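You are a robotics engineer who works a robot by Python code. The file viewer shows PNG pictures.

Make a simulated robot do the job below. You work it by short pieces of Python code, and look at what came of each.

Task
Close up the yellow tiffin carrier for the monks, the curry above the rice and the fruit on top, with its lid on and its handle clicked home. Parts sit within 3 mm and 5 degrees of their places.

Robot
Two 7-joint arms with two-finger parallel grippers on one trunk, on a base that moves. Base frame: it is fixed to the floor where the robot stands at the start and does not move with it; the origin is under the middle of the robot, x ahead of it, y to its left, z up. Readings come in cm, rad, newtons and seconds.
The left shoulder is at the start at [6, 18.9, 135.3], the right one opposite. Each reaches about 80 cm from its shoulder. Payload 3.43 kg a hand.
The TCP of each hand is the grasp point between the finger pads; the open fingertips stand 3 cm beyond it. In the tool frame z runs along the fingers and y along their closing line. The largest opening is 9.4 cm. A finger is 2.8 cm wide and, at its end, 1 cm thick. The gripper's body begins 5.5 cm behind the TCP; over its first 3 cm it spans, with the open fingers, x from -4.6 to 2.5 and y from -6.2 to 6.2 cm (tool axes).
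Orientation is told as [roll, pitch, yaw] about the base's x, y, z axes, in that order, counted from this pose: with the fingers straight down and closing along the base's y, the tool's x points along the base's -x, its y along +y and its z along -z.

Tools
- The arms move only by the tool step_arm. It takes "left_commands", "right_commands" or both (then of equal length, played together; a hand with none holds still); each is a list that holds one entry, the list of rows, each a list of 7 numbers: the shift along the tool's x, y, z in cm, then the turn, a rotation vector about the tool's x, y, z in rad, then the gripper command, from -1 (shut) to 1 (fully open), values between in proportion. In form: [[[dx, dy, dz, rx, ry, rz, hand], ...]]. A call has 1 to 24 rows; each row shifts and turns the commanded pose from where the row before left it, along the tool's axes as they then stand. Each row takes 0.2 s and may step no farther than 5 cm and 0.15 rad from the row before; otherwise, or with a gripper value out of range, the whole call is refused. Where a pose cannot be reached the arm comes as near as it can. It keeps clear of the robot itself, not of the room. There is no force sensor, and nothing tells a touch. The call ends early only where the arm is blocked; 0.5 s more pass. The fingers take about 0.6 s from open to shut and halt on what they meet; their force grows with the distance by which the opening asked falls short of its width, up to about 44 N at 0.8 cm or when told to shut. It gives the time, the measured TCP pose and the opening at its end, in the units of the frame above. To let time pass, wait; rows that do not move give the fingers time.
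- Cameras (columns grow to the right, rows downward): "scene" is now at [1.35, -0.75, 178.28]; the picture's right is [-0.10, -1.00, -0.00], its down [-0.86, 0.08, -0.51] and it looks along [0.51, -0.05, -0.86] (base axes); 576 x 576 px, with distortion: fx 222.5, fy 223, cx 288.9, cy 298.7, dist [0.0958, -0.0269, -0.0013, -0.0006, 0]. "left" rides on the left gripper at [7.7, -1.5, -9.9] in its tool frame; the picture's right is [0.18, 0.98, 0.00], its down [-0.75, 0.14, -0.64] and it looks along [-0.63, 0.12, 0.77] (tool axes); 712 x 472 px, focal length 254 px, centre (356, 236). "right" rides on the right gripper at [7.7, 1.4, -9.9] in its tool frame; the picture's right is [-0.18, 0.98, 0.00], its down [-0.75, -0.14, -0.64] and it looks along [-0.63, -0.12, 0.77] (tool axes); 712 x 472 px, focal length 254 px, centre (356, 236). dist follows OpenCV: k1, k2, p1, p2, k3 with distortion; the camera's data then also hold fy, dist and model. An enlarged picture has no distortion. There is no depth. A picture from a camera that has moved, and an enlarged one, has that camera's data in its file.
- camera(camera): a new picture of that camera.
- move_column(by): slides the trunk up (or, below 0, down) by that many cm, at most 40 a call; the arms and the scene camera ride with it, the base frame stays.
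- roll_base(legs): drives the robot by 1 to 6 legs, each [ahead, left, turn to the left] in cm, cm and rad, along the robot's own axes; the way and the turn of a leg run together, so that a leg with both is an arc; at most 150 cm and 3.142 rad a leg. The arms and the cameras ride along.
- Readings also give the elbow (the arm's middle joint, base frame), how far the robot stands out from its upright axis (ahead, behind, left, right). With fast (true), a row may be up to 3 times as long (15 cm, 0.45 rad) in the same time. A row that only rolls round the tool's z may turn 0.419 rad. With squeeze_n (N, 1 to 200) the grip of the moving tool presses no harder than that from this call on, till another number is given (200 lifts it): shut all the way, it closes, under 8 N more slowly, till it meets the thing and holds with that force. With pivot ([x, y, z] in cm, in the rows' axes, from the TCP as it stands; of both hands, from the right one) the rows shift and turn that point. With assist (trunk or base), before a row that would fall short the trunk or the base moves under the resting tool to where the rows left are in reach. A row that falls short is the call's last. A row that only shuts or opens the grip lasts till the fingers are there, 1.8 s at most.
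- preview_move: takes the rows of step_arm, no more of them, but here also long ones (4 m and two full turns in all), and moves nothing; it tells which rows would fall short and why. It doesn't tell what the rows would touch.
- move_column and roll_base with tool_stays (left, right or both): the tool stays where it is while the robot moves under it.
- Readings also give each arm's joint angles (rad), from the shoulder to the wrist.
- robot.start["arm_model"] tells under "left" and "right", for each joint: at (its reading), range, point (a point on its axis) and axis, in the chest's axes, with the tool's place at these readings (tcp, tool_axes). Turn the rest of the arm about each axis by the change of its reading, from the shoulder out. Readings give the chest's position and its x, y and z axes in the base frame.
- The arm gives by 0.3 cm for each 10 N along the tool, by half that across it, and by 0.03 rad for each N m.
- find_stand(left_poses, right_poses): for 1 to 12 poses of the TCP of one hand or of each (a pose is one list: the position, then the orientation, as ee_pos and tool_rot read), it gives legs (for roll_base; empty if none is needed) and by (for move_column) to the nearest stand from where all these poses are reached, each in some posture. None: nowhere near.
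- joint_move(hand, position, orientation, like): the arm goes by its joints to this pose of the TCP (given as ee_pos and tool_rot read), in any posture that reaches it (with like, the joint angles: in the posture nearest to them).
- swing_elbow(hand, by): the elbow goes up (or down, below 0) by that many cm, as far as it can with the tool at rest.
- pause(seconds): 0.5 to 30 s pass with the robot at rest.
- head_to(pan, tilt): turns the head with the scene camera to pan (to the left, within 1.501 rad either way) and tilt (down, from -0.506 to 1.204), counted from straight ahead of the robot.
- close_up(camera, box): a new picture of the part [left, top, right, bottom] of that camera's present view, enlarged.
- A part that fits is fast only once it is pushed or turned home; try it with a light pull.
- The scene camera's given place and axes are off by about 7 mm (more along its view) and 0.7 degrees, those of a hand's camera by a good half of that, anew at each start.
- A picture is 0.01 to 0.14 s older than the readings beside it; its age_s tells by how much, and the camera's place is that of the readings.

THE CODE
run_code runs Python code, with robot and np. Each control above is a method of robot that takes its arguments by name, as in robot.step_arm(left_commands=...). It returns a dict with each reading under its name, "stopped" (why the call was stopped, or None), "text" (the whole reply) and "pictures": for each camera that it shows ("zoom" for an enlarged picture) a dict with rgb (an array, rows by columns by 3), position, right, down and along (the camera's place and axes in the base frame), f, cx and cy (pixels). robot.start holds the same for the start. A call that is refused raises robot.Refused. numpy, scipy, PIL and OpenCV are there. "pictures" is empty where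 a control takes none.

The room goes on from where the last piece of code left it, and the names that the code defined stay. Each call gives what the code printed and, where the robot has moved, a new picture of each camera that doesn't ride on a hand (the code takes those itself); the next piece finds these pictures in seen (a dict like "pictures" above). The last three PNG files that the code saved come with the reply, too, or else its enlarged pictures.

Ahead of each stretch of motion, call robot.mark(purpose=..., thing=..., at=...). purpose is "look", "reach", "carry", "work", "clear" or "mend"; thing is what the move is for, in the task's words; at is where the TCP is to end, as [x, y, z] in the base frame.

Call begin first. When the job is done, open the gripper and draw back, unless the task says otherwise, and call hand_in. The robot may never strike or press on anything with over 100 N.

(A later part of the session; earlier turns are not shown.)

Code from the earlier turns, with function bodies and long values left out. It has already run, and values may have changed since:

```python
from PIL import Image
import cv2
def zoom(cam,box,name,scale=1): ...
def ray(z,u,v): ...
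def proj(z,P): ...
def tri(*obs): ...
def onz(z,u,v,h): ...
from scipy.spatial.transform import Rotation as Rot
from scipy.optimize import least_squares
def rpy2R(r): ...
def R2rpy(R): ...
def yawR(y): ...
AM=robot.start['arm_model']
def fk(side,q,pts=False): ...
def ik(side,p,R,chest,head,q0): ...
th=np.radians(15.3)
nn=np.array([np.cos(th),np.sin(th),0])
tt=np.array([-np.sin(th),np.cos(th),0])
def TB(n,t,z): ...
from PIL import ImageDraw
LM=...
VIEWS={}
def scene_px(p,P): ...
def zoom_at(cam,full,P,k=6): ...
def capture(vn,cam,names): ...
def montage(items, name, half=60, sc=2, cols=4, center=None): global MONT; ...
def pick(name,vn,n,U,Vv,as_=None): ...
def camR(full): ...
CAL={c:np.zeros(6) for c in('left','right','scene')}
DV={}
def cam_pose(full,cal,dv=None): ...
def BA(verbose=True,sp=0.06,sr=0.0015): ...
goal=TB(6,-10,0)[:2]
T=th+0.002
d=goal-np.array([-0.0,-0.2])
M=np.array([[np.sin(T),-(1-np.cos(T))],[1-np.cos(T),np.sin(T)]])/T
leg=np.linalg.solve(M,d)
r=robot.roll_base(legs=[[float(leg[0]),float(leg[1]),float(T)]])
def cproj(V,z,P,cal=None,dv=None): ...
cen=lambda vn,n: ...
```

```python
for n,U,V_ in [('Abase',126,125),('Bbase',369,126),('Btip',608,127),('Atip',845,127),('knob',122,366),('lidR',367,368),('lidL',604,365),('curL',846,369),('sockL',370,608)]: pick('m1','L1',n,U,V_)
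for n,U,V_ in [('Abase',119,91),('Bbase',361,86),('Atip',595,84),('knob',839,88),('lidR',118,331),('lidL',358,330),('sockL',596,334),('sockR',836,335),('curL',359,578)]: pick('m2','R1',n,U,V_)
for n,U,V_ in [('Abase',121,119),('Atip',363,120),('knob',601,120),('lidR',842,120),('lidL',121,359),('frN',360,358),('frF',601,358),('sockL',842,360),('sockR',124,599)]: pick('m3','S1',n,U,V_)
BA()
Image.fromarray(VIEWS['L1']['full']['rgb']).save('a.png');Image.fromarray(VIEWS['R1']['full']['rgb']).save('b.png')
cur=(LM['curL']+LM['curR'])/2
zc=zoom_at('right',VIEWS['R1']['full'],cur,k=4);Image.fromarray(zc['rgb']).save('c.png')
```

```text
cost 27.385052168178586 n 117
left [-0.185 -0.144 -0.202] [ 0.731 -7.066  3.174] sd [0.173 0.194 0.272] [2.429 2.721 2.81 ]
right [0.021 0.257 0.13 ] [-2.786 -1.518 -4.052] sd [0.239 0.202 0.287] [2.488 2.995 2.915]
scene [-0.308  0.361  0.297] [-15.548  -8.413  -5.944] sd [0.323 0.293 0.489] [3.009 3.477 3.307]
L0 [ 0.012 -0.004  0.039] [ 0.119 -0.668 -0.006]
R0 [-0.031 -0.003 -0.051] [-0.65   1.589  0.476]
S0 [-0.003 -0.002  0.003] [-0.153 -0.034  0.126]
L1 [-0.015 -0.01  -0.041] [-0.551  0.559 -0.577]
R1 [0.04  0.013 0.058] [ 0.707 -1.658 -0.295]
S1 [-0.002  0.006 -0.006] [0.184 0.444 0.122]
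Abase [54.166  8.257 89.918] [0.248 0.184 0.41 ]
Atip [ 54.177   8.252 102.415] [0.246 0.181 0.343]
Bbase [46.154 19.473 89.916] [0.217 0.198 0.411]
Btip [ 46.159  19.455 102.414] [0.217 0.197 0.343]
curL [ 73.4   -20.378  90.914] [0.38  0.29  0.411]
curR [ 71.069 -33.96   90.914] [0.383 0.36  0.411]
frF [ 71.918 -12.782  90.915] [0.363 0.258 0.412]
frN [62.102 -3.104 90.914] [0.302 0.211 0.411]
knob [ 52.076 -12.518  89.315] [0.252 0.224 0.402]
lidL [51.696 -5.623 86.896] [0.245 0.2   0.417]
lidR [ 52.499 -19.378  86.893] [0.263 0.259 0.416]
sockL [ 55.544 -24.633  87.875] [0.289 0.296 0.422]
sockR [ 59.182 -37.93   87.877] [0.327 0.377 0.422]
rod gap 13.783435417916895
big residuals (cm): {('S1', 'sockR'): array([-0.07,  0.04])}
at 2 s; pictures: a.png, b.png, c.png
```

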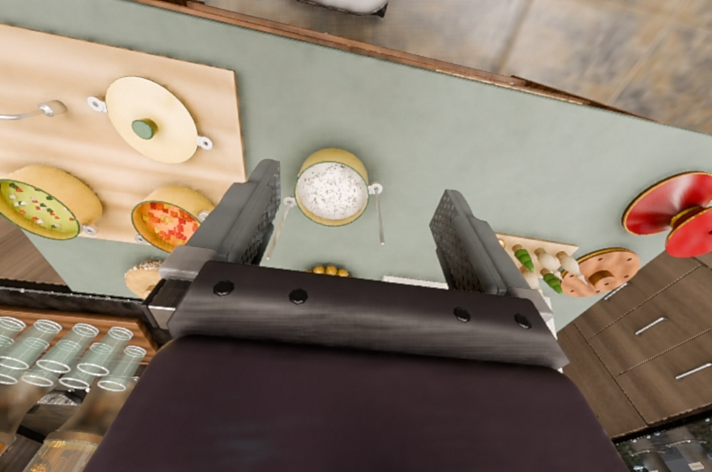

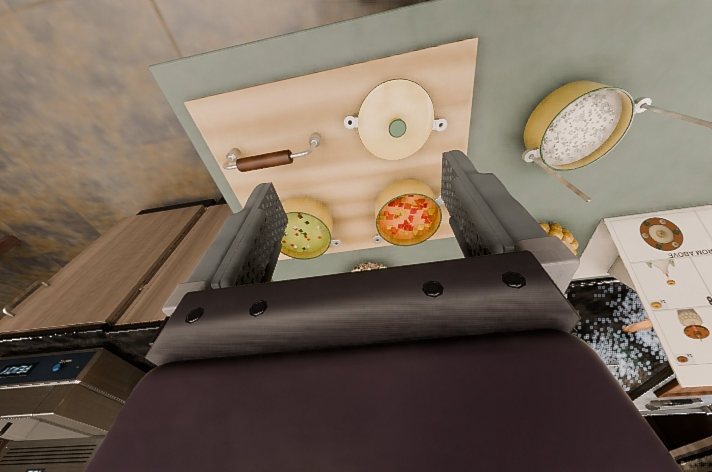

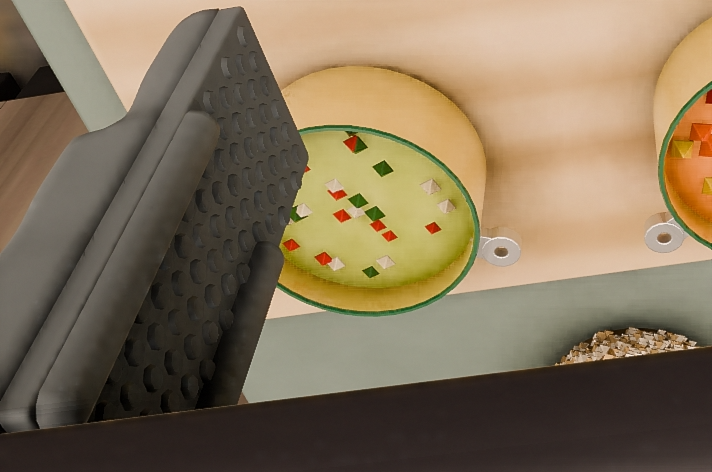

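```python
def circ(c,r,R=np.eye(3),n=120):
    a=np.linspace(0,2*np.pi,n)
    return np.asarray(c)+(np.stack([r*np.cos(a),r*np.sin(a),0*a],1))@R.T
def overlay(vn,z,curves,name,sc=1.4,dv='auto'):
    V=VIEWS[vn]
    im=Image.fromarray(z['rgb']);im=im.resize((int(im.width*sc),int(im.height*sc)),Image.BICUBIC);d=ImageDraw.Draw(im)
    for P,col in curves:
        uv=cproj(V,z,np.atleast_2d(P),dv=DV.get(vn))*sc
        for u,v in uv: d.ellipse((u-1,v-1,u+1,v+1),fill=col)
    im.save(name+'.png')
def rim_mask(rgb):
    h=cv2.cvtColor(cv2.GaussianBlur(rgb,(3,3),0),cv2.COLOR_RGB2HSV).astype(int)
    return (h[...,0]>48)&(h[...,0]<85)&(h[...,1]>70)&(h[...,2]>40)
def backproj(vn,z,uv,h):
    V=VIEWS[vn];p,R=cam_pose(V['full'],CAL[V['cam']],DV.get(vn))
    uv=np.atleast_2d(uv).astype(float)
    d=np.c_[(uv[:,0]-z['cx'])/z['f'],(uv[:,1]-z['cy'])/z['f'],np.ones(len(uv))]@R.T
    return p+d*((h-p[2])/d[:,2])[:,None]
def rimfit(vn,z,c,h,r=5.3,tol=.6):
    m=rim_mask(z['rgb']);vv,uu=np.nonzero(m)
    P=backproj(vn,z,np.c_[uu+.5,vv+.5],h)[:,:2]
    x=np.r_[c[:2],r]
    for t in(tol,.3,.2):
        k=np.abs(np.linalg.norm(P-x[:2],axis=1)-x[2])<t
        x=least_squares(lambda x:np.linalg.norm(P[k]-x[:2],axis=1)-x[2],x).x
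    return x,k.sum(),np.std(np.linalg.norm(P[k]-x[:2],axis=1))
rice=(LM['Abase']+LM['Bbase'])/2;fr=(LM['frN']+LM['frF'])/2
zr=zoom_at('left',VIEWS['L1']['full'],rice,k=4)
zr2=zoom_at('right',VIEWS['R1']['full'],rice,k=4)
zf=zoom_at('right',VIEWS['R1']['full'],fr,k=5)
print(rice,cur,fr)
for dh in(0,.2,.4):
    print(dh,rimfit('L1',zr,rice,rice[2]+dh),rimfit('R1',zr2,rice,rice[2]+dh))
    print('  ',rimfit('R1',zc,cur,cur[2]+dh),rimfit('R1',zf,fr,fr[2]+dh))
Z=np.array([0,0,1.])
overlay('R1',zc,[(circ(cur+Z*.1,5.3),'red'),(circ(cur-Z*1.5,5.1),'blue'),(circ(cur-Z*4.8,5.3),'cyan')],'a')
overlay('R1',zf,[(circ(fr+Z*.1,5.3),'red'),(circ(fr-Z*1.5,5.1),'blue'),(circ(fr-Z*4.8,5.3),'cyan')],'b')
overlay('R1',zr2,[(circ(rice+Z*.1,5.3),'red'),(circ(rice-Z*1.5,5.1),'blue'),(circ(rice-Z*4.8,5.3),'cyan')],'c')
```

```text
[50.16  13.865 89.917] [ 72.234 -27.169  90.914] [67.01  -7.943 90.914]
0 (array([50.318, 13.921,  5.708]), np.int64(2142), np.float64(0.04947133690956605)) (array([50.21 , 14.051,  5.667]), np.int64(2296), np.float64(0.04126878987010098))
   (array([ 72.516, -27.227,   5.676]), np.int64(1227), np.float64(0.05072728255473455)) (array([67.203, -7.839,  5.681]), np.int64(3635), np.float64(0.053575001756787005))
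0.2 (array([50.199, 13.89 ,  5.675]), np.int64(2142), np.float64(0.049181389023939044)) (array([50.16 , 13.871,  5.636]), np.int64(2296), np.float64(0.04104712194561963))
   (array([ 72.343, -27.184,   5.645]), np.int64(1227), np.float64(0.05044731206145595)) (array([67.059, -7.902,  5.649]), np.int64(3635), np.float64(0.05327931105170421))
0.4 (array([50.081, 13.858,  5.642]), np.int64(2142), np.float64(0.048891441138311974)) (array([50.111, 13.691,  5.606]), np.int64(2296), np.float64(0.04082545402113821))
   (array([ 72.169, -27.141,   5.613]), np.int64(1227), np.float64(0.050167341568177586)) (array([66.915, -7.966,  5.618]), np.int64(3635), np.float64(0.052983620346621504))
at 2 s; pictures: a.png, b.png, c.png
```

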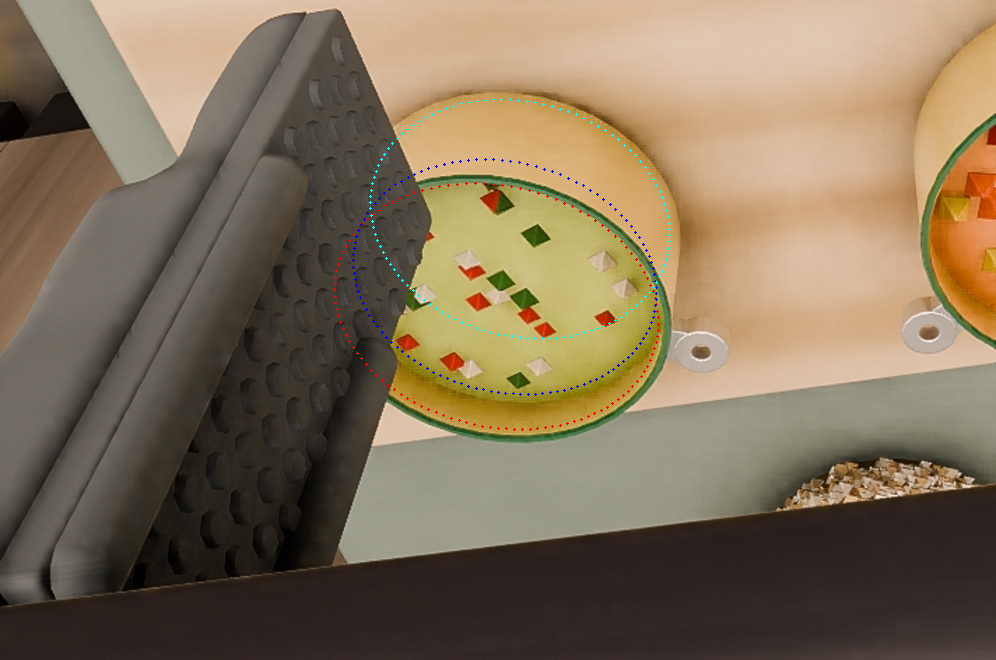

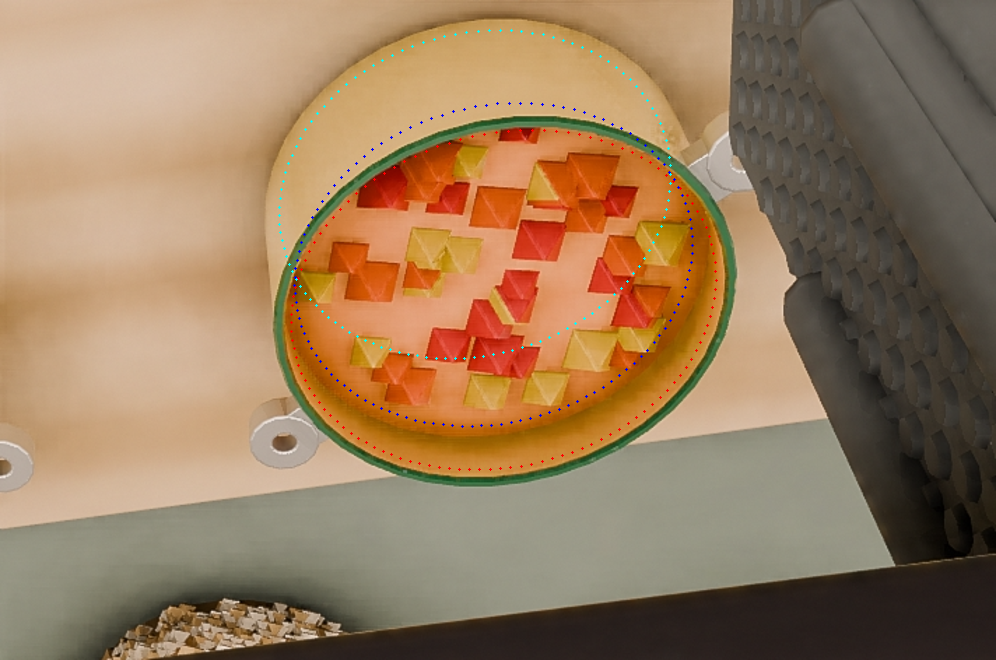

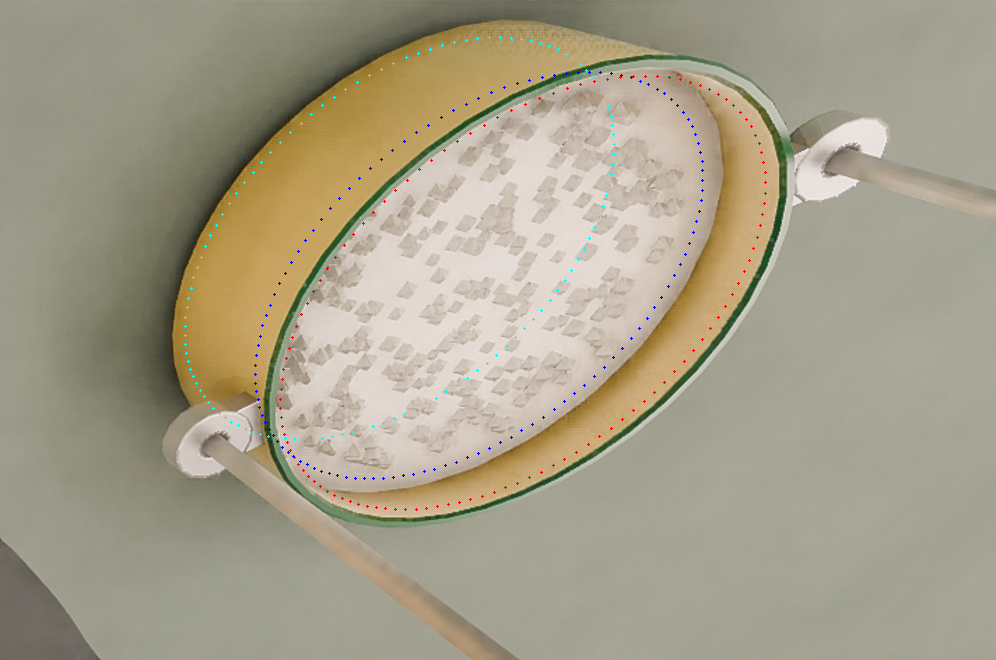

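```python
ST=r  # last readings
def tcp(side,rr=None):
    rr=rr or ST
    return np.array(rr[side+'_ee_pos'],float),rpy2R(rr[side+'_tool_rot'])
for side,vn,rr in [('left','L0',robot.start),('left','L1',ST),('right','R0',robot.start),('right','R1',ST)]:
    p,R=tcp(side,rr);F=VIEWS[vn]['full']
    print(vn,R.T@(F['position']-p),Rot.from_matrix(R.T@camR(F)).as_rotvec()*1000)
za=robot.close_up(camera='right',box=[230,170,348.7,248.7]);zb=robot.close_up(camera='right',box=[400,140,518.7,218.7])
za=za['pictures']['zoom'];zb=zb['pictures']['zoom']
p,R=tcp('right')
cur_=[(p+np.array([[x,s*4.7,3.0] for x in np.linspace(-1.4,1.4,15)])@R.T,'red') for s in(1,-1)]
overlay('R1',za,cur_,'a');overlay('R1',zb,cur_,'b')
```

```text
L0 [ 7.76  -1.41  -9.959] [-579.894 -481.778 1326.476]
L1 [  7.859  -1.521 -10.139] [-583.035 -482.982 1324.601]
R0 [  7.643   1.445 -10.041] [-506.044 -608.231 1674.777]
R1 [ 7.667  1.423 -9.915] [-504.955 -604.08  1678.465]
at 2 s; pictures: a.png, b.png
```

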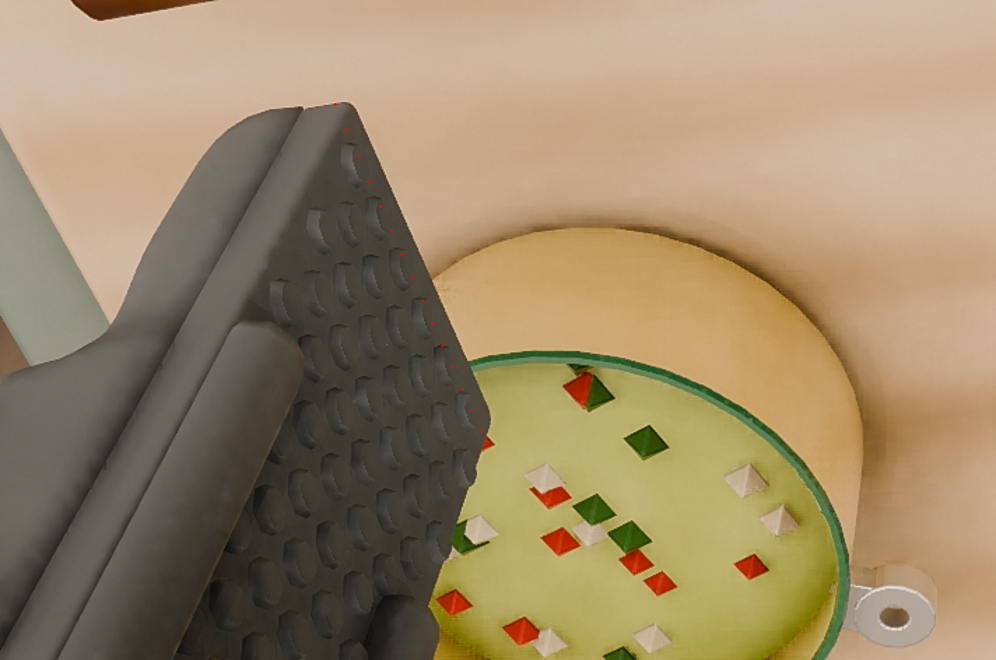

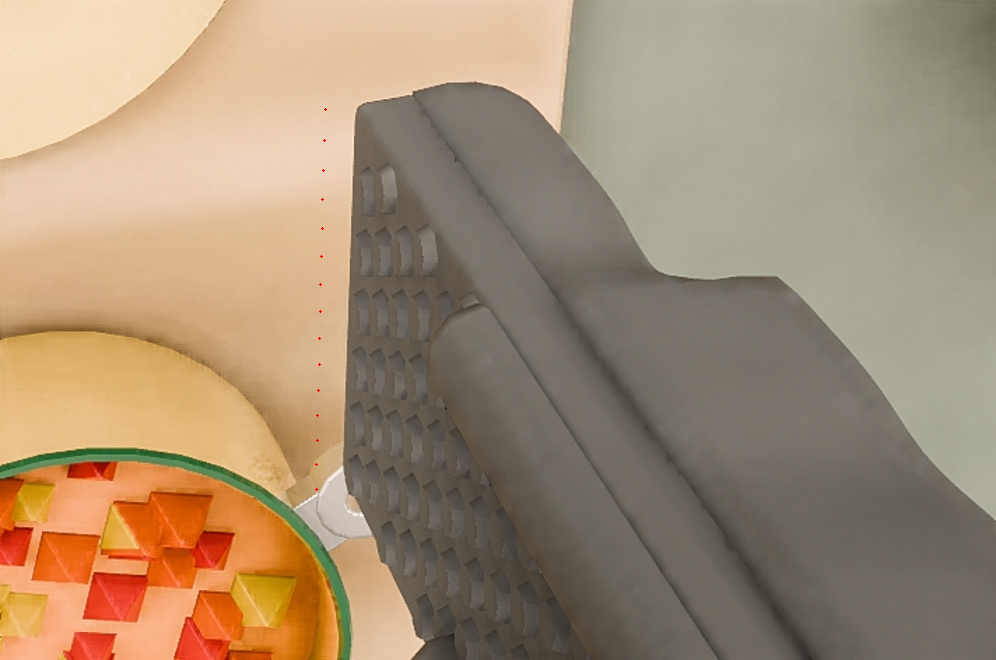

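```python
NOM={}
for vn,side,rr in [('L0','left',robot.start),('L1','left',ST),('R0','right',robot.start),('R1','right',ST)]:
    VIEWS[vn]['tcp']=tcp(side,rr);VIEWS[vn]['q']=rr[side+'_joint angles']
def refuse():
    for side,doc in(('left',[7.7,-1.45,-9.92]),('right',[7.7,1.45,-9.92])):
        Vs=[V for V in VIEWS.values() if V['cam']==side]
        for V in Vs: V.setdefault('raw',(np.array(V['full']['position'],float),camR(V['full'])))
        ts=[V['tcp'][1].T@(V['raw'][0]-V['tcp'][0]) for V in Vs]+[np.array(doc)]*4
        Rs=Rot.from_matrix([V['tcp'][1].T@V['raw'][1] for V in Vs]).mean().as_matrix()
        t=np.mean(ts,0);NOM[side]=(t,Rs)
        for V in Vs:
            R=Rot.from_matrix([V['tcp'][1],V['raw'][1]@Rs.T]).mean().as_matrix()
            p=(V['tcp'][0]+V['raw'][0]-R@t)/2
            V['fused']=(p,R)
            V['full']['pose']=(p+R@t,R@Rs)
def cam_pose(full,cal,dv=None):
    p,R=full['pose'] if 'pose' in full else (np.array(full['position'],float),camR(full))
    p=p+R@cal[:3];R=R@Rot.from_rotvec(cal[3:]).as_matrix()
    if dv is not None:
        p=p+dv[:3];R=Rot.from_rotvec(dv[3:]).as_matrix()@R
    return p,R
def mount(side,cal=None):
    cal=CAL[side] if cal is None else cal
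    t,R=NOM[side];return t+R@cal[:3],R@Rot.from_rotvec(cal[3:]).as_matrix()
nrm=lambda z,u,v:np.array([(u-z['cx'])/z['f'],(v-z['cy'])/z['f']])
TOOLOBS=[('right',[1.4,-4.7,3],nrm(za,350/1.4,99/1.4)),('right',[-1.4,-4.7,3],nrm(za,492/1.4,420/1.4)),('right',[1.4,4.7,3],nrm(zb,357/1.4,104/1.4)),('right',[-1.4,4.7,3],nrm(zb,343/1.4,490/1.4))]
def BA(verbose=True,sp=0.05,sr=0.0012):
    refuse()
    vs=[v for v in VIEWS if VIEWS[v]['obs']]
    ns=sorted({n for v in vs for n in VIEWS[v]['obs']})
    cs=['left','right','scene']
    x0=np.r_[np.concatenate([CAL[c] for c in cs]),np.concatenate([DV.get(v,np.zeros(6)) for v in vs]),np.concatenate([LM[n] for n in ns])]
    def un(x):
        return ({c:x[6*i:6*i+6] for i,c in enumerate(cs)},{v:x[18+6*i:24+6*i] for i,v in enumerate(vs)},{n:x[18+6*len(vs)+3*i:21+6*len(vs)+3*i] for i,n in enumerate(ns)})
    def f(x,det=False):
        cal,dv,L=un(x);r=[];D={}
        for v in vs:
            V=VIEWS[v];p,R=cam_pose(V['full'],cal[V['cam']],dv[v])
            for n,o in V['obs'].items():
                q=R.T@(L[n]-p);e=(q[:2]/q[2]-o);D[(v,n)]=e*q[2]
                s=np.hypot(0.0004,0.01/q[2])*(3 if n.startswith('sock') else 1)
                r+=list(e/s)
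            k=1.5 if V['cam']=='scene' else 1
            r+=list(dv[v][:3]/sp/k)+list(dv[v][3:]/sr/k)
        for i,(side,P,o) in enumerate(TOOLOBS):
            t,R=mount(side,cal[side]);q=R.T@(np.array(P)-t);e=(q[:2]/q[2]-o)*q[2];D[('tool',i)]=e;r+=list(e/0.07)
        for c in cs:
            k=1 if c=='scene' else .55
            r+=list(cal[c][:3]/(k*np.array([.5,.5,.9])))+list(cal[c][3:]/(k*0.009))
        for n in ns: r+=list((L[n]-LM[n])/20)
        for a,b in(('Abase','Atip'),('Bbase','Btip')):
            if a in L and b in L: r+=list((L[a]-L[b])[:2]/0.02)
        for a,b in(('Abase','Bbase'),('Atip','Btip'),('lidL','lidR'),('curL','curR'),('frN','frF'),('curL','frN'),('sockL','sockR')):
            if a in L and b in L: r.append((L[a]-L[b])[2]/0.02)
        d0=np.linalg.norm(L['Abase']-L['Bbase'])
        for a,b in(('lidL','lidR'),('curL','curR'),('frN','frF'),('sockL','sockR')):
            if a in L and b in L: r.append((np.linalg.norm(L[a]-L[b])-d0)/0.02)
        return D if det else np.array(r)
    s=least_squares(f,x0,loss='soft_l1',f_scale=2.5,x_scale='jac')
    cal,dv,L=un(s.x);CAL.update(cal);DV.update(dv)
    for n in L: LM[n]=L[n]
    cov=np.linalg.inv(s.jac.T@s.jac);sc,sdv,sL=un(np.sqrt(np.diag(cov)))
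    if verbose:
        print('cost',2*s.cost,'n',len(s.fun)-len(s.x))
        for c in cs: print(c,cal[c][:3],cal[c][3:]*1000,'sd',sc[c][:3],sc[c][3:]*1000)
        for v in vs: print(v,dv[v][:3],dv[v][3:]*1000)
        for n in ns: print(n,L[n],sL[n])
        print('rod gap',np.linalg.norm(L['Abase']-L['Bbase']))
        print('big residuals (cm):',{k:np.round(e,2) for k,e in f(s.x,True).items() if np.linalg.norm(e)>0.06})
BA()
# left parking pose search
free=np.full((472,712),255,np.uint8)
cv2.fillPoly(free,[np.array([(260,158),(282,160),(280,215),(262,266),(450,288),(428,225),(445,188),(462,190),(505,250),(545,295),(570,365),(640,472),(80,472),(150,350),(138,305),(165,255),(230,182)])],0)
free[:2]=0;free[-2:]=0;free[:,:2]=0;free[:,-2:]=0
DT=cv2.distanceTransform(free,cv2.DIST_L2,3)-cv2.distanceTransform(255-free,cv2.DIST_L2,3)
from scipy.ndimage import map_coordinates
from scipy.optimize import minimize
chest=np.array(ST['chest position']);Cz=Rot.from_euler('z',0.267).as_matrix()
rice=(LM['Abase']+LM['Bbase'])/2
keys=[LM['Atip']+Z*4,LM['Btip']+Z*4,LM['Abase'],LM['Bbase'],rice+Z*19,rice+Z*13+np.array([4.7,3.3,0]),rice+Z*13-np.array([4.7,3.3,0])]
q0=np.array(ST['left_joint angles']);rg=np.array(AM['left']['range']);mt,mR=mount('left')
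def ev(q,pr=False):
    T,R,P=fk('left',q,True);T=Cz@T+chest;R=Cz@R
    c=T+R@mt;Rc=R@mR
    Q=(np.array(keys)-c)@Rc;uv=np.c_[356+254*Q[:,0]/np.maximum(Q[:,2],1),236+254*Q[:,1]/np.maximum(Q[:,2],1)]
    uvc=np.clip(uv,0,[711,471])
    m=map_coordinates(DT,uvc[:,::-1].T,order=1)-np.linalg.norm(uv-uvc,axis=1)
    d=c-(rice+Z*13);az=np.degrees(np.arctan2(d@tt,d@nn));el=np.degrees(np.arcsin(d[2]/np.linalg.norm(d)))
    body=T+np.array([[x,y,z] for x,z in((0,3),(-4.6,-5.5),(2.5,-5.5),(-4.6,-12)) for y in(-6.2,6.2)])@R.T
    clr=np.linalg.norm((body-rice)[:,:2],axis=1).min()
    cost=np.sum(np.maximum(12-m,0)**2)/50+max(az-92,0)**2/10+max(el-32,0)**2/20+max(np.linalg.norm(d)-34,0)**2/10+max(19-clr,0)**2+max(108-body[:,2].min(),0)**2+np.sum((q-q0)**2)
    if pr: print(q,'cost',cost,'\nT',T,R2rpy(R),'cam',c,'az',az,'el',el,'dist',np.linalg.norm(d),'clr',clr,'m',m,'\n',uv.round().tolist())
    return cost
rng=np.random.default_rng(0);res=[]
for i in range(8):
    s=minimize(ev,np.clip(q0+np.array([.7,.6,0,-.6,0,.3,0])+rng.normal(0,1,7)*np.array([.1,.1,.1,.1,.5,.2,1]),rg[:,0]+.1,rg[:,1]-.1),bounds=rg+[.1,-.1],method='L-BFGS-B',options={'maxiter':80})
    res.append((s.fun,s.x))
res.sort(key=lambda a:a[0])
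for c,q in res[:4]: ev(q,True)
```

```text
cost 32.33073580157525 n 125
left [-0.258 -0.167 -0.163] [ 0.533 -6.52   2.199] sd [0.137 0.11  0.123] [2.047 2.173 2.261]
right [-0.119  0.329  0.267] [-3.361 -0.916 -5.074] sd [0.052 0.05  0.099] [2.086 2.513 2.334]
scene [-0.253  0.315  0.229] [-15.304  -8.205  -7.105] sd [0.276 0.237 0.303] [2.71  3.051 2.828]
L0 [0.011 0.005 0.003] [ 0.446 -0.226  0.072]
R0 [-0.027  0.001 -0.029] [-0.969  0.72   1.012]
S0 [-0.008 -0.001  0.006] [-0.061  0.016  0.295]
L1 [-0.01  -0.018 -0.005] [-0.677  0.051 -0.389]
R1 [0.029 0.008 0.034] [ 1.013 -0.578 -0.869]
S1 [ 0.001  0.008 -0.011] [0.103 0.525 0.096]
Abase [54.337  8.23  89.717] [0.121 0.133 0.216]
Atip [ 54.343   8.23  102.255] [0.119 0.132 0.164]
Bbase [46.284 19.474 89.712] [0.123 0.169 0.218]
Btip [ 46.287  19.46  102.252] [0.123 0.169 0.165]
curL [ 73.671 -20.484  90.727] [0.201 0.114 0.218]
curR [ 71.355 -34.114  90.726] [0.201 0.134 0.218]
frF [ 72.169 -12.862  90.729] [0.191 0.116 0.22 ]
frN [62.307 -3.162 90.727] [0.155 0.113 0.219]
knob [ 52.262 -12.619  89.118] [0.109 0.077 0.206]
lidL [51.874 -5.702 86.691] [0.109 0.09  0.217]
lidR [ 52.695 -19.502  86.689] [0.113 0.081 0.217]
sockL [ 55.757 -24.774  87.673] [0.135 0.104 0.227]
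sockR [ 59.428 -38.111  87.675] [0.161 0.141 0.226]
rod gap 13.830120642318757
big residuals (cm): {('S1', 'sockR'): array([-0.08,  0.04])}
[ 0.342  0.925  0.203  1.238 -0.035  0.857 -0.913] cost 3.5768425984532826 
T [ 48.788  39.989 111.215] [-0.049  0.068 -0.33 ] cam [ 41.549  41.135 121.782] az 92.50319917306997 el 33.63921916678545 dist 34.41961547414882 clr 18.96373599206967 m [32.801 65.883 41.841 57.317 14.764 11.741 11.578] 
 [[35.0, 284.0], [70.0, 192.0], [155.0, 201.0], [198.0, 132.0], [16.0, 264.0], [151.0, 256.0], [13.0, 178.0]]
[ 0.39   1.022 -0.027  1.38   0.226  0.823 -1.005] cost 3.9430921520773907 
T [ 50.469  39.297 112.036] [-0.141 -0.096 -0.183] cam [ 41.703  40.582 121.357] az 92.54943027508737 el 33.578541849709424 dist 33.70693574051324 clr 18.97548848495767 m [36.491 69.414 86.521 48.73  17.325 54.144 11.087] 
 [[39.0, 188.0], [74.0, 96.0], [163.0, 122.0], [214.0, 52.0], [19.0, 165.0], [156.0, 181.0], [13.0, 69.0]]
[0.658 0.601 0.391 1.737 0.819 0.568 1.47 ] cost 4.223802828471835 
T [ 38.934  37.626 111.904] [ 0.246  0.324 -3.115] cam [ 43.381  41.876 123.198] az 88.58759135736541 el 35.357482783809054 dist 35.39693285717467 clr 20.153097760054163 m [ 10.787 117.492  69.261  60.706  35.162  13.762 117.496] 
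 [[699.0, 38.0], [564.0, 124.0], [526.0, 74.0], [444.0, 125.0], [673.0, 75.0], [584.0, 15.0], [587.0, 143.0]]
[0.673 0.551 0.422 1.788 0.825 0.552 1.533] cost 4.2387851253726865 
T [ 37.312  36.666 112.127] [ 0.277  0.288 -3.022] cam [ 41.757  41.64  123.122] az 91.80814794655251 el 35.06470014301765 dist 35.52210730457312 clr 20.009426113852165 m [ 23.351 112.162  69.584  71.328  46.493  11.696 115.421] 
 [[686.0, 49.0], [556.0, 118.0], [521.0, 74.0], [438.0, 116.0], [661.0, 79.0], [583.0, 13.0], [574.0, 144.0]]
at 2 s; pictures: none, as the robot has not moved
```

```python
from scipy.spatial.transform import Slerp
from scipy.interpolate import CubicSpline, PchipInterpolator
GR={'left':1.0,'right':1.0}
def gcmd(w): return float(np.clip(2*w/9.4-1,-1,1))
def ease(n,a=0.25):
    t=(np.arange(n)+.5)/n;v=np.minimum(1,np.minimum(t,1-t)/a);s=np.cumsum(v);return s/s[-1]
def rows_from(p,R,poses,grips):
    rows=[]
    for (p1,R1),g in zip(poses,grips):
        rows.append([float(x) for x in np.r_[R.T@(p1-p),Rot.from_matrix(R.T@R1).as_rotvec(),g]]);p,R=p1,R1
    return rows
def path(p0,R0_,p1,R1,n,via=None,a=0.25,rot=(0,1)):
    s=ease(n,a)
    ctrl=[np.array(p0,float)]+[np.array(v,float) for v in (via or [])]+[np.array(p1,float)]
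    def bez(u):
        P=list(ctrl)
        while len(P)>1: P=[(1-u)*A+u*B for A,B in zip(P[:-1],P[1:])]
        return P[0]
    us=np.linspace(0,1,200);B=np.array([bez(u) for u in us]);L=np.r_[0,np.cumsum(np.linalg.norm(np.diff(B,axis=0),axis=1))]
    sl=Slerp([0,1],Rot.from_matrix([R0_,R1]))
    return [(bez(np.interp(x*L[-1],L,us)) if L[-1]>1e-6 else ctrl[0],sl(float(np.clip((x-rot[0])/(rot[1]-rot[0]),0,1))).as_matrix()) for x in s]
def chk(rows):
    a=np.array(rows);print('rows',len(a),'max step',np.linalg.norm(a[:,:3],axis=1).max().round(2),'max turn',np.linalg.norm(a[:,3:6],axis=1).max().round(3))
def show(r,side='right'):
    print(r['stopped'],'t',r['time_s'],r[side+'_ee_pos'],r[side+'_tool_rot'],'w',r[side+'_grip_width'],r[side+'_joint angles'],'chest',r['chest position'])
TL=np.array([49.5,39.5,113.]);RL=rpy2R([-0.2,-0.05,-0.25])
ql,e=ik('left',TL,RL,chest,0.267,q0);print(e);ev(ql,True)
F=VIEWS['R1']['full']
b=backproj('R1',F,[604,218],84.6)[0];print('card bottom corner',b@nn,b@tt)
for h in(95,100,105): c=backproj('R1',F,[680,388],h)[0];print(h,c@nn,c@tt)
print('left tcp table',TL@nn,TL@tt)
cur=(LM['curL']+LM['curR'])/2;d=LM['curR']-LM['curL'];ycur=np.arctan2(d[1],d[0]);Rg=yawR(ycur)
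Pg=cur-5.58*Rg[:,1];Pg[2]=cur[2]+0.3-1.5+3.0;print('grasp',Pg,ycur)
pR,RR=VIEWS['R1']['fused'];pL,RL0=VIEWS['L1']['fused']
n=18;Ppre=Pg+Z*6.5
rowsR=rows_from(pR,RR,path(pR,RR,Ppre,Rg,n,via=[Ppre+Z*10],a=0.22),np.interp(np.arange(n),[3,14],[1,gcmd(2.8)]))
rowsL=rows_from(pL,RL0,path(pL,RL0,TL,RL,n,via=[[39,32,116]]),[1]*n)
chk(rowsR);chk(rowsL)
print(robot.preview_move(left_commands=[rowsL],right_commands=[rowsR])['text'])
```

```text
0.3901261030103789
[ 0.402  1.117 -0.214  1.438  0.198  0.93  -1.053] cost 4.8287562585926525 
T [ 49.35   39.361 112.9  ] [-0.191 -0.056 -0.249] cam [ 41.184  41.618 122.576] az 92.89403016764561 el 34.19779138114239 dist 35.33740049370126 clr 19.19726112182488 m [ 86.365 109.982  47.694  77.944  74.295  19.413  72.848] 
 [[91.0, 208.0], [125.0, 130.0], [195.0, 148.0], [239.0, 85.0], [79.0, 189.0], [188.0, 199.0], [77.0, 111.0]]
card bottom corner 73.8543433304216 14.810374360171455
95 143.6650047793645 58.11874842271383
100 126.66621923721534 44.43000411807278
105 109.66743369506621 30.741259813431743
left tcp table 58.16857768729324 25.038302055797065
grasp [ 67.012 -26.364  92.527] -1.7391262482524366
rows 18 max step 2.02 max turn 0.143
rows 18 max step 2.28 max turn 0.041
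every row is in reach
at 2 s; pictures: scene
```

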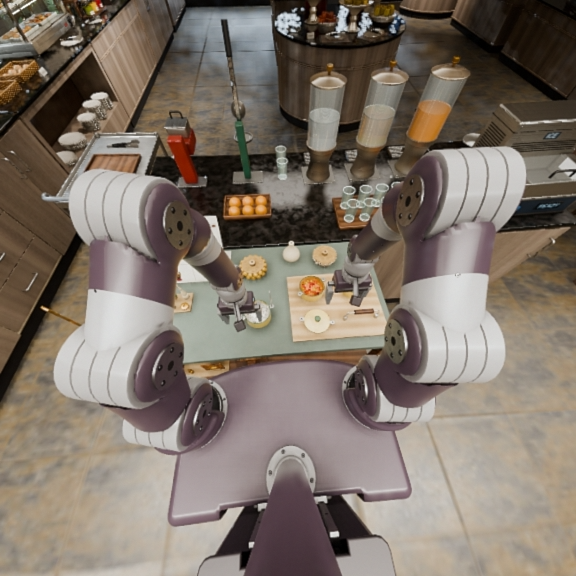

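```python
TL=np.array([50.0,39.2,112.2]);RL=rpy2R([-0.16,-0.09,-0.21])
rowsL=rows_from(pL,RL0,path(pL,RL0,TL,RL,n,via=[[39,32,116]]),[1]*n)
robot.mark(purpose='reach',thing='curry tier',at=[float(x) for x in Ppre])
ST=robot.step_arm(left_commands=[rowsL],right_commands=[rowsR]);show(ST);show(ST,'left')
CMD={'right':(Ppre,Rg),'left':(TL,RL)};GR['right']=gcmd(2.8)
print(Ppre,R2rpy(Rg))
def cap(vn,cam,names):
    V=capture(vn,cam,names)
    if cam!='scene': V['tcp']=tcp(cam);V['q']=ST[cam+'_joint angles'];refuse()
    return V
cap('L2','left',['Abase','Bbase','Atip','Btip','knob','lidR','lidL','curL','frN','frF'])
cap('R2','right',['knob','lidR','lidL','sockL','sockR','curR','curL','frF'])
montage([('L2',n) for n in VIEWS['L2']['z']],'m1',center=cen)
montage([('R2',n) for n in VIEWS['R2']['z']],'m2',center=cen,half=100,sc=1)
Image.fromarray(np.vstack([VIEWS['L2']['full']['rgb'],VIEWS['R2']['full']['rgb']])).save('a.png')
```

```text
None t 6.6 [66.89, -26.29, 99.31] [0.0, 0.0, -1.742] w 2.8 [0.309, 1.098, 0.344, 1.148, 0.0, 0.552, 1.7] chest [8.68, -7.7, 135.22]
None t 6.6 [49.73, 39.19, 112.25] [-0.16, -0.087, -0.207] w 9.4 [0.394, 0.88, 0.244, 1.223, 0.223, 0.871, -1.026] chest [8.68, -7.7, 135.22]
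[ 67.012 -26.364  99.027] [ 0.     0.    -1.739]
at 7 s; pictures: scene, m1.png, m2.png, a.png
```

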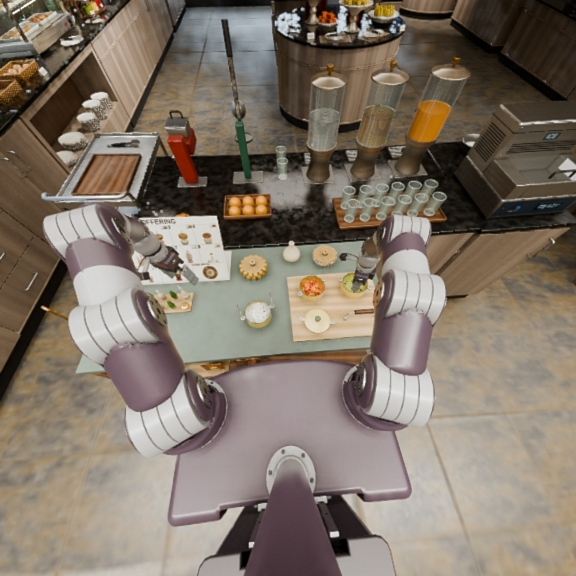

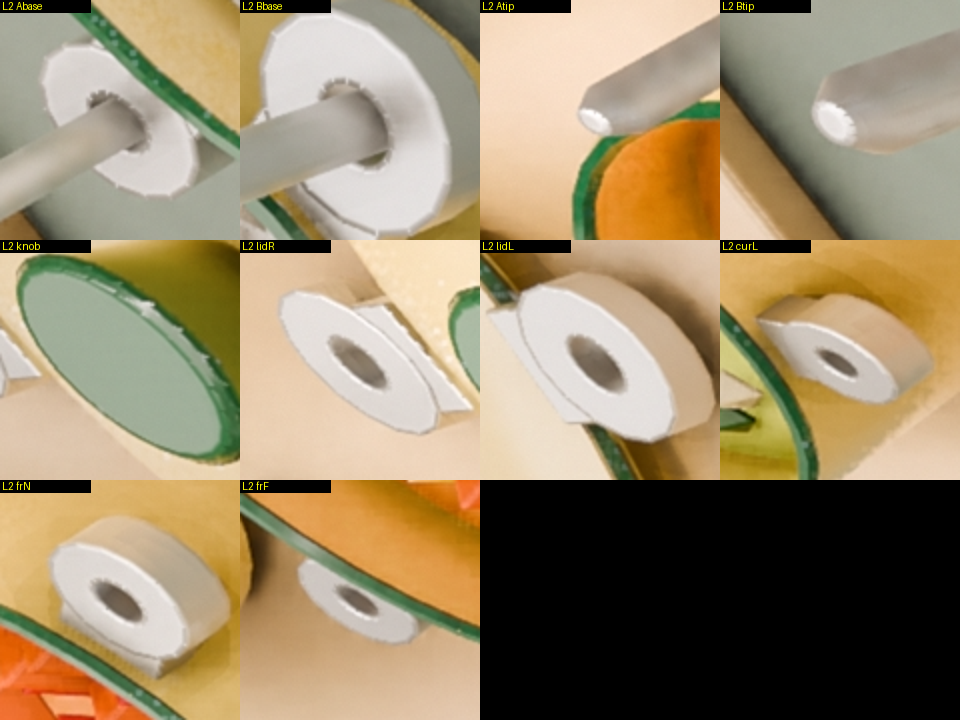

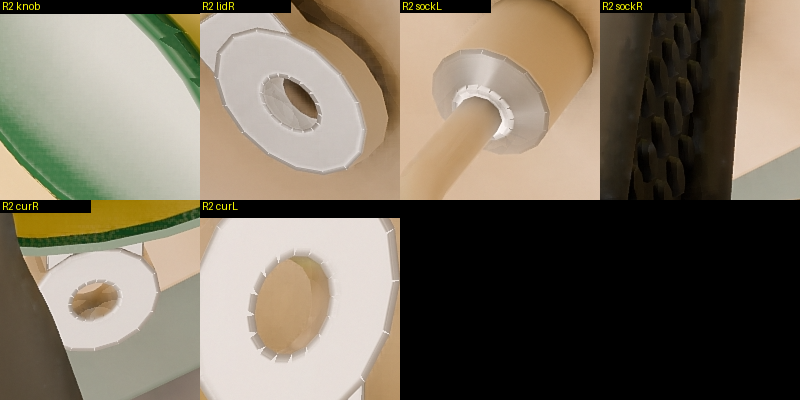

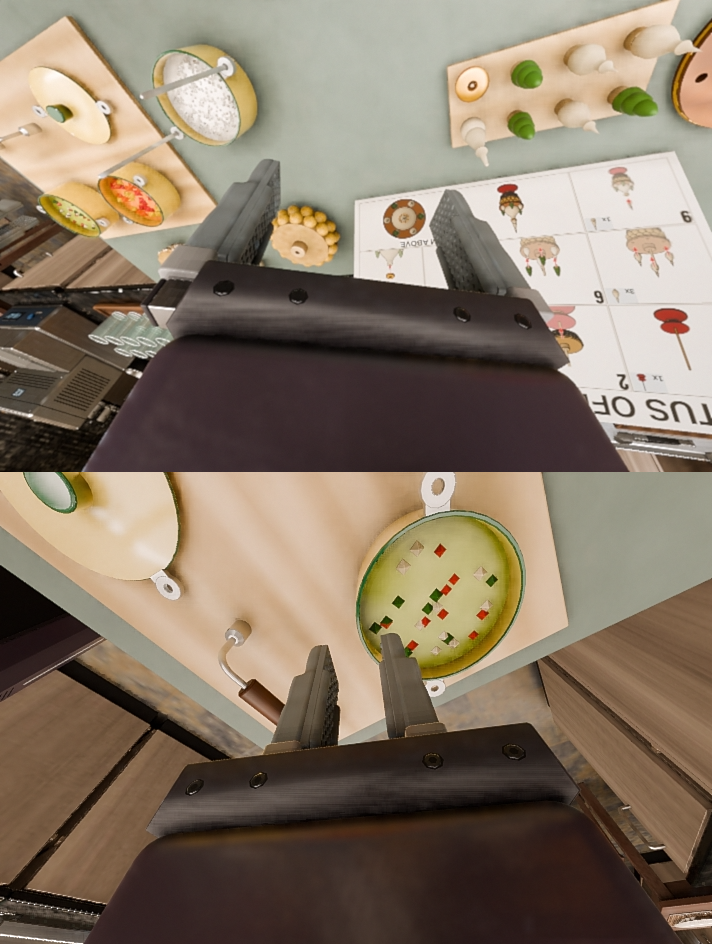

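```python
for n,U,V_ in [('Abase',119,120),('Bbase',354,123),('Atip',595,122),('Btip',835,123),('knob',120,360),('lidR',358,362),('lidL',597,364),('curL',838,363),('frN',119,601),('frF',358,601)]: pick('m1','L2',n,U,V_)
for n,U,V_ in [('lidR',291,102),('sockL',490,102),('curR',94,300),('curL',291,305)]: pick('m2','R2',n,U,V_)
cap('S2','scene',['Abase','Bbase','Atip','Btip','knob','lidR','lidL','frN','frF','curL'])
montage([('S2',n) for n in VIEWS['S2']['z']],'m3',center=cen)
```

```text
at 7 s; pictures: m3.png
```

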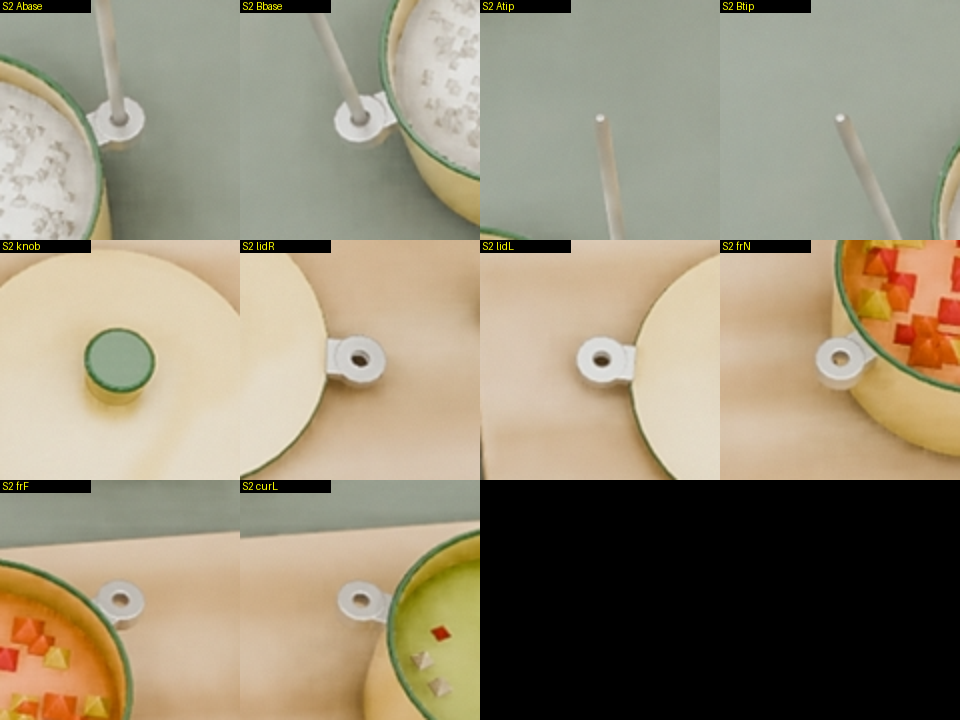

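```python
for n,U,V_ in [('Abase',120,118),('Bbase',360,118),('Atip',600,119),('Btip',840,119),('knob',119,359),('lidR',360,359),('lidL',601,358),('frN',840,358),('frF',120,599),('curL',360,599)]: pick('m3','S2',n,U,V_)
BA()
cur=(LM['curL']+LM['curR'])/2
zc=zoom_at('right',VIEWS['R2']['full'],cur,k=2.2)
for dh in(.2,.3,.4): print(rimfit('R2',zc,cur,cur[2]+dh,r=5.63,tol=.3))
print(cur,VIEWS['R2']['fused'][0],R2rpy(VIEWS['R2']['fused'][1]))
overlay('R2',zc,[(circ(cur+Z*.3,5.63),'red'),(circ(cur-Z*1.6,5.5),'blue'),(circ(cur-Z*4.7,5.7),'cyan')],'a',sc=1.6)
```

```text
cost 46.100162950064615 n 173
left [-0.27  -0.122 -0.177] [ 0.971 -6.81   2.593] sd [0.102 0.093 0.114] [1.265 1.48  1.472]
right [-0.105  0.332  0.23 ] [-3.736 -0.509 -4.104] sd [0.042 0.046 0.084] [1.548 1.581 1.587]
scene [-0.205  0.269  0.266] [-15.74   -8.643  -6.88 ] sd [0.215 0.185 0.196] [2.071 2.309 1.928]
L0 [0.02  0.005 0.006] [ 0.525 -0.238  0.09 ]
R0 [-0.026  0.003 -0.041] [-1.086  0.942  0.901]
S0 [-0.011  0.006  0.012] [-0.08  -0.196  0.139]
L1 [-0.013 -0.017 -0.014] [-0.619 -0.162 -0.63 ]
R1 [0.017 0.005 0.032] [ 0.766 -0.479 -1.046]
S1 [ 0.003  0.011 -0.011] [ 0.195  0.435 -0.076]
L2 [-0.007  0.002  0.006] [-0.024  0.297  0.139]
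R2 [ 0.009 -0.001  0.012] [-0.352 -0.365  0.263]
S2 [ 0.004 -0.009 -0.006] [-0.115  0.31   0.328]
Abase [54.321  8.213 89.795] [0.07  0.073 0.091]
Atip [ 54.326   8.211 102.321] [0.068 0.072 0.087]
Bbase [46.286 19.441 89.8  ] [0.086 0.09  0.092]
Btip [ 46.294  19.432 102.319] [0.085 0.091 0.088]
curL [ 73.639 -20.493  90.79 ] [0.055 0.055 0.093]
curR [ 71.322 -34.097  90.784] [0.054 0.056 0.093]
frF [ 72.113 -12.864  90.795] [0.059 0.061 0.094]
frN [62.288 -3.161 90.791] [0.06  0.063 0.092]
knob [ 52.241 -12.611  89.184] [0.048 0.047 0.09 ]
lidL [51.864 -5.704 86.779] [0.055 0.055 0.091]
lidR [ 52.664 -19.484  86.779] [0.045 0.044 0.09 ]
sockL [ 55.706 -24.739  87.778] [0.049 0.049 0.096]
sockR [ 59.367 -38.055  87.778] [0.06  0.055 0.096]
rod gap 13.807067114355545
big residuals (cm): {('S1', 'sockR'): array([-0.08,  0.05])}
(array([ 72.493, -27.326,   5.638]), np.int64(1618), np.float64(0.042166100496024275))
(array([ 72.476, -27.281,   5.607]), np.int64(1618), np.float64(0.04193470474795902))
(array([ 72.459, -27.237,   5.576]), np.int64(1618), np.float64(0.04170330899989372))
[ 72.481 -27.295  90.787] [ 66.86  -26.245  99.249] [-0.001 -0.001 -1.742]
at 7 s; pictures: a.png
```

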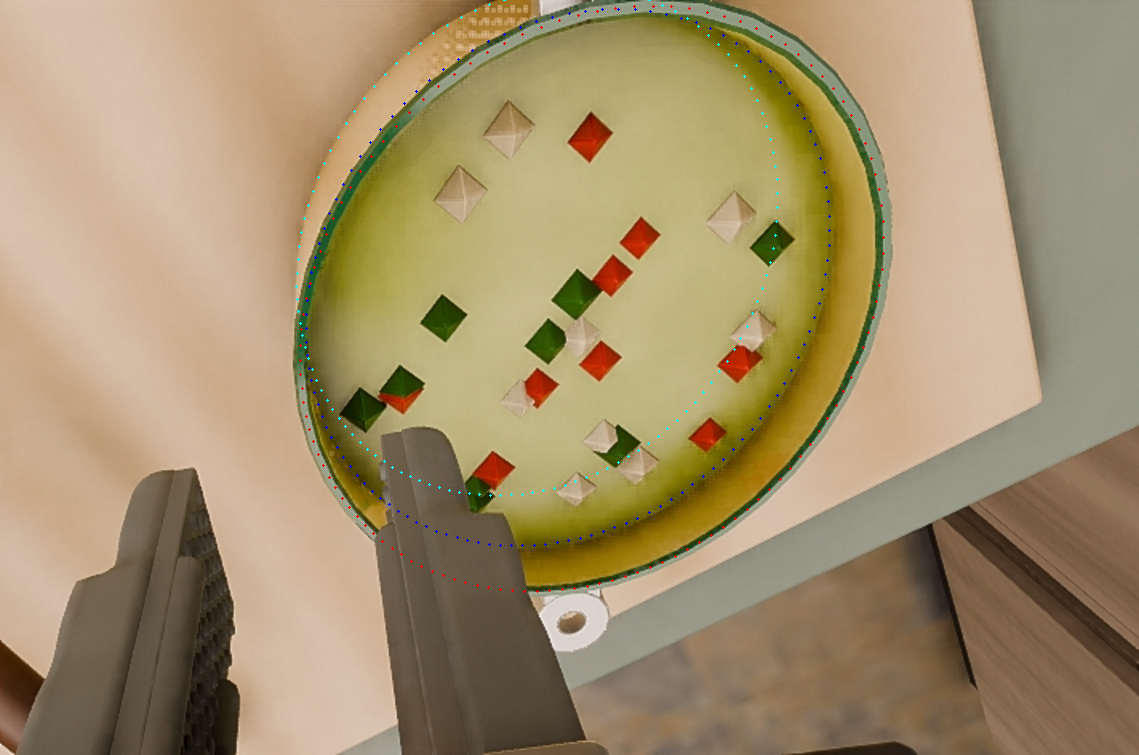

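```python
def cur_pose(vn):
    p,R=VIEWS[vn]['fused'];dv=DV.get(vn,np.zeros(6))
    c=VIEWS[vn]['full']['pose'][0];dR=Rot.from_rotvec(dv[3:]).as_matrix()
    return c+dv[:3]+dR@(p-c),dR@R
d=LM['curR']-LM['curL'];ycur=np.arctan2(d[1],d[0]);Rg=yawR(ycur)
Pg=cur-5.52*Rg[:,1];Pg[2]=92.58
p,R=cur_pose('R2')
n=6
rows=rows_from(p,R,path(p,R,Pg,Rg,n,a=0.35),np.linspace(gcmd(2.8),gcmd(2.0),n))
rows+=[[0,0,0,0,0,0,gcmd(2.0)],[0,0,0,0,0,0,gcmd(1.0)],[0,0,0,0,0,0,-1]]
chk(rows)
robot.mark(purpose='reach',thing='curry tier',at=[float(x) for x in Pg])
ST=robot.step_arm(right_commands=[rows]);show(ST);print(Pg,ycur)
GR['right']=-1
V=cap('R3','right',['curL','lidR','sockL'])
zc=zoom_at('right',V['full'],cur,k=1.6)
overlay('R3',zc,[(circ(cur+Z*.27,5.62),'red'),(circ(LM['curL'],1.0,n=30),'blue')],'a',sc=1.4)
zl=zoom_at('left',VIEWS['L2']['full'],cur-Rg[:,1]*3,k=6);Image.fromarray(zl['rgb']).save('b.png')
```

```text
rows 9 max step 1.71 max turn 0.001
None t 8.9 [67.02, -26.38, 92.79] [0.001, 0.0, -1.737] w 0.59 [0.307, 1.311, 0.316, 0.984, 0.002, 0.527, 1.696] chest [8.64, -7.71, 135.22]
[ 67.039 -26.368  92.58 ] -1.7394494633479762
at 9 s; pictures: scene, a.png, b.png
```

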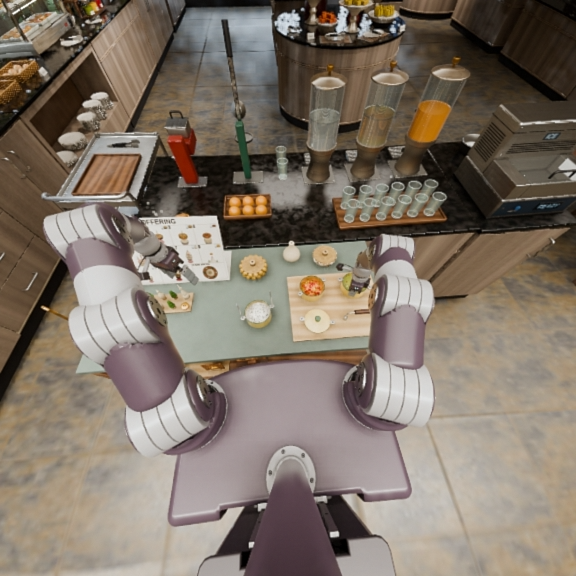

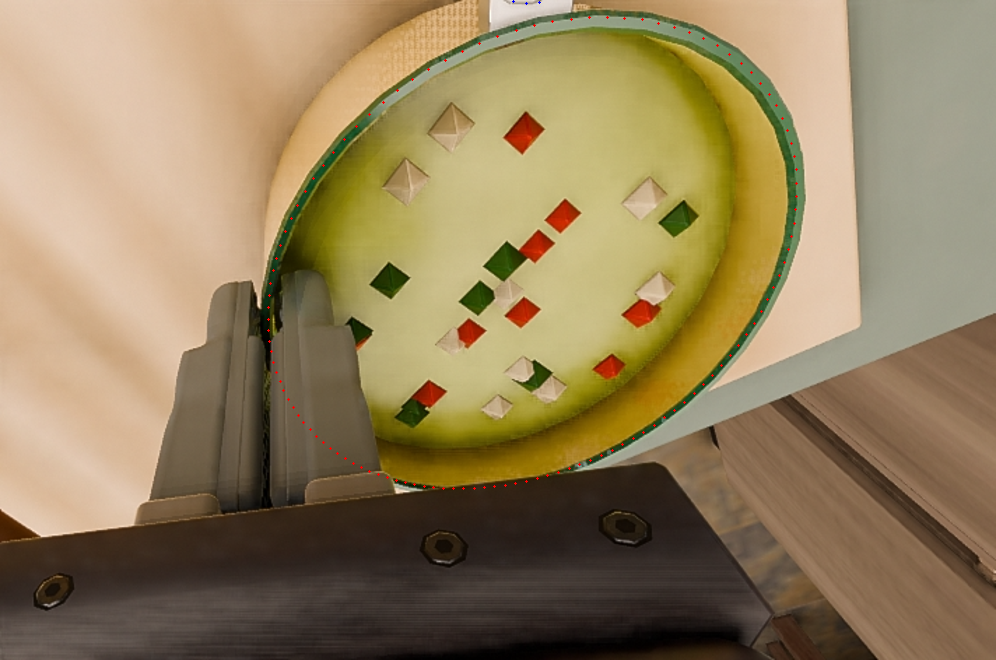

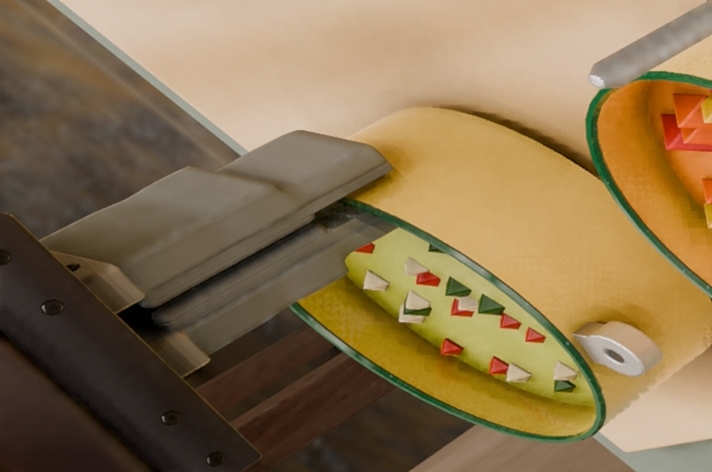

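```python
VIEWS['R3']['zc']=zc
p3,R3=VIEWS['R3']['fused']
print(p3,R2rpy(R3))
n=6
rows=rows_from(p3,R3,path(p3,R3,p3+Z*4,R3,n,a=0.4),[-1]*n)
robot.mark(purpose='carry',thing='curry tier',at=[float(x) for x in p3+Z*4])
ST=robot.step_arm(right_commands=[rows]);show(ST)
V=cap('R4','right',[])
zc4=zoom_at('right',V['full'],cur+Z*4,k=1.6);V['zc']=zc4
overlay('R4',zc4,[(circ(cur+Z*4.27,5.62),'red'),(circ(LM['curL']+Z*4,1.0,n=30),'blue')],'a',sc=1.4)
zl=zoom_at('left',VIEWS['L2']['full'],cur-Rg[:,1]*2+Z*3,k=6)
overlay('L2',zl,[(circ(cur+Z*4.27,5.62),'red'),(circ(LM['curL']+Z*4,1.0,n=30),'blue')],'b',sc=1.4)
```

```text
[ 67.053 -26.357  92.79 ] [ 0.001 -0.001 -1.737]
None t 10.5 [66.91, -26.38, 96.6] [-0.007, -0.001, -1.736] w 0.59 [0.309, 1.182, 0.337, 1.08, 0.002, 0.548, 1.691] chest [8.8, -7.69, 135.23]
at 10 s; pictures: scene, a.png, b.png
```

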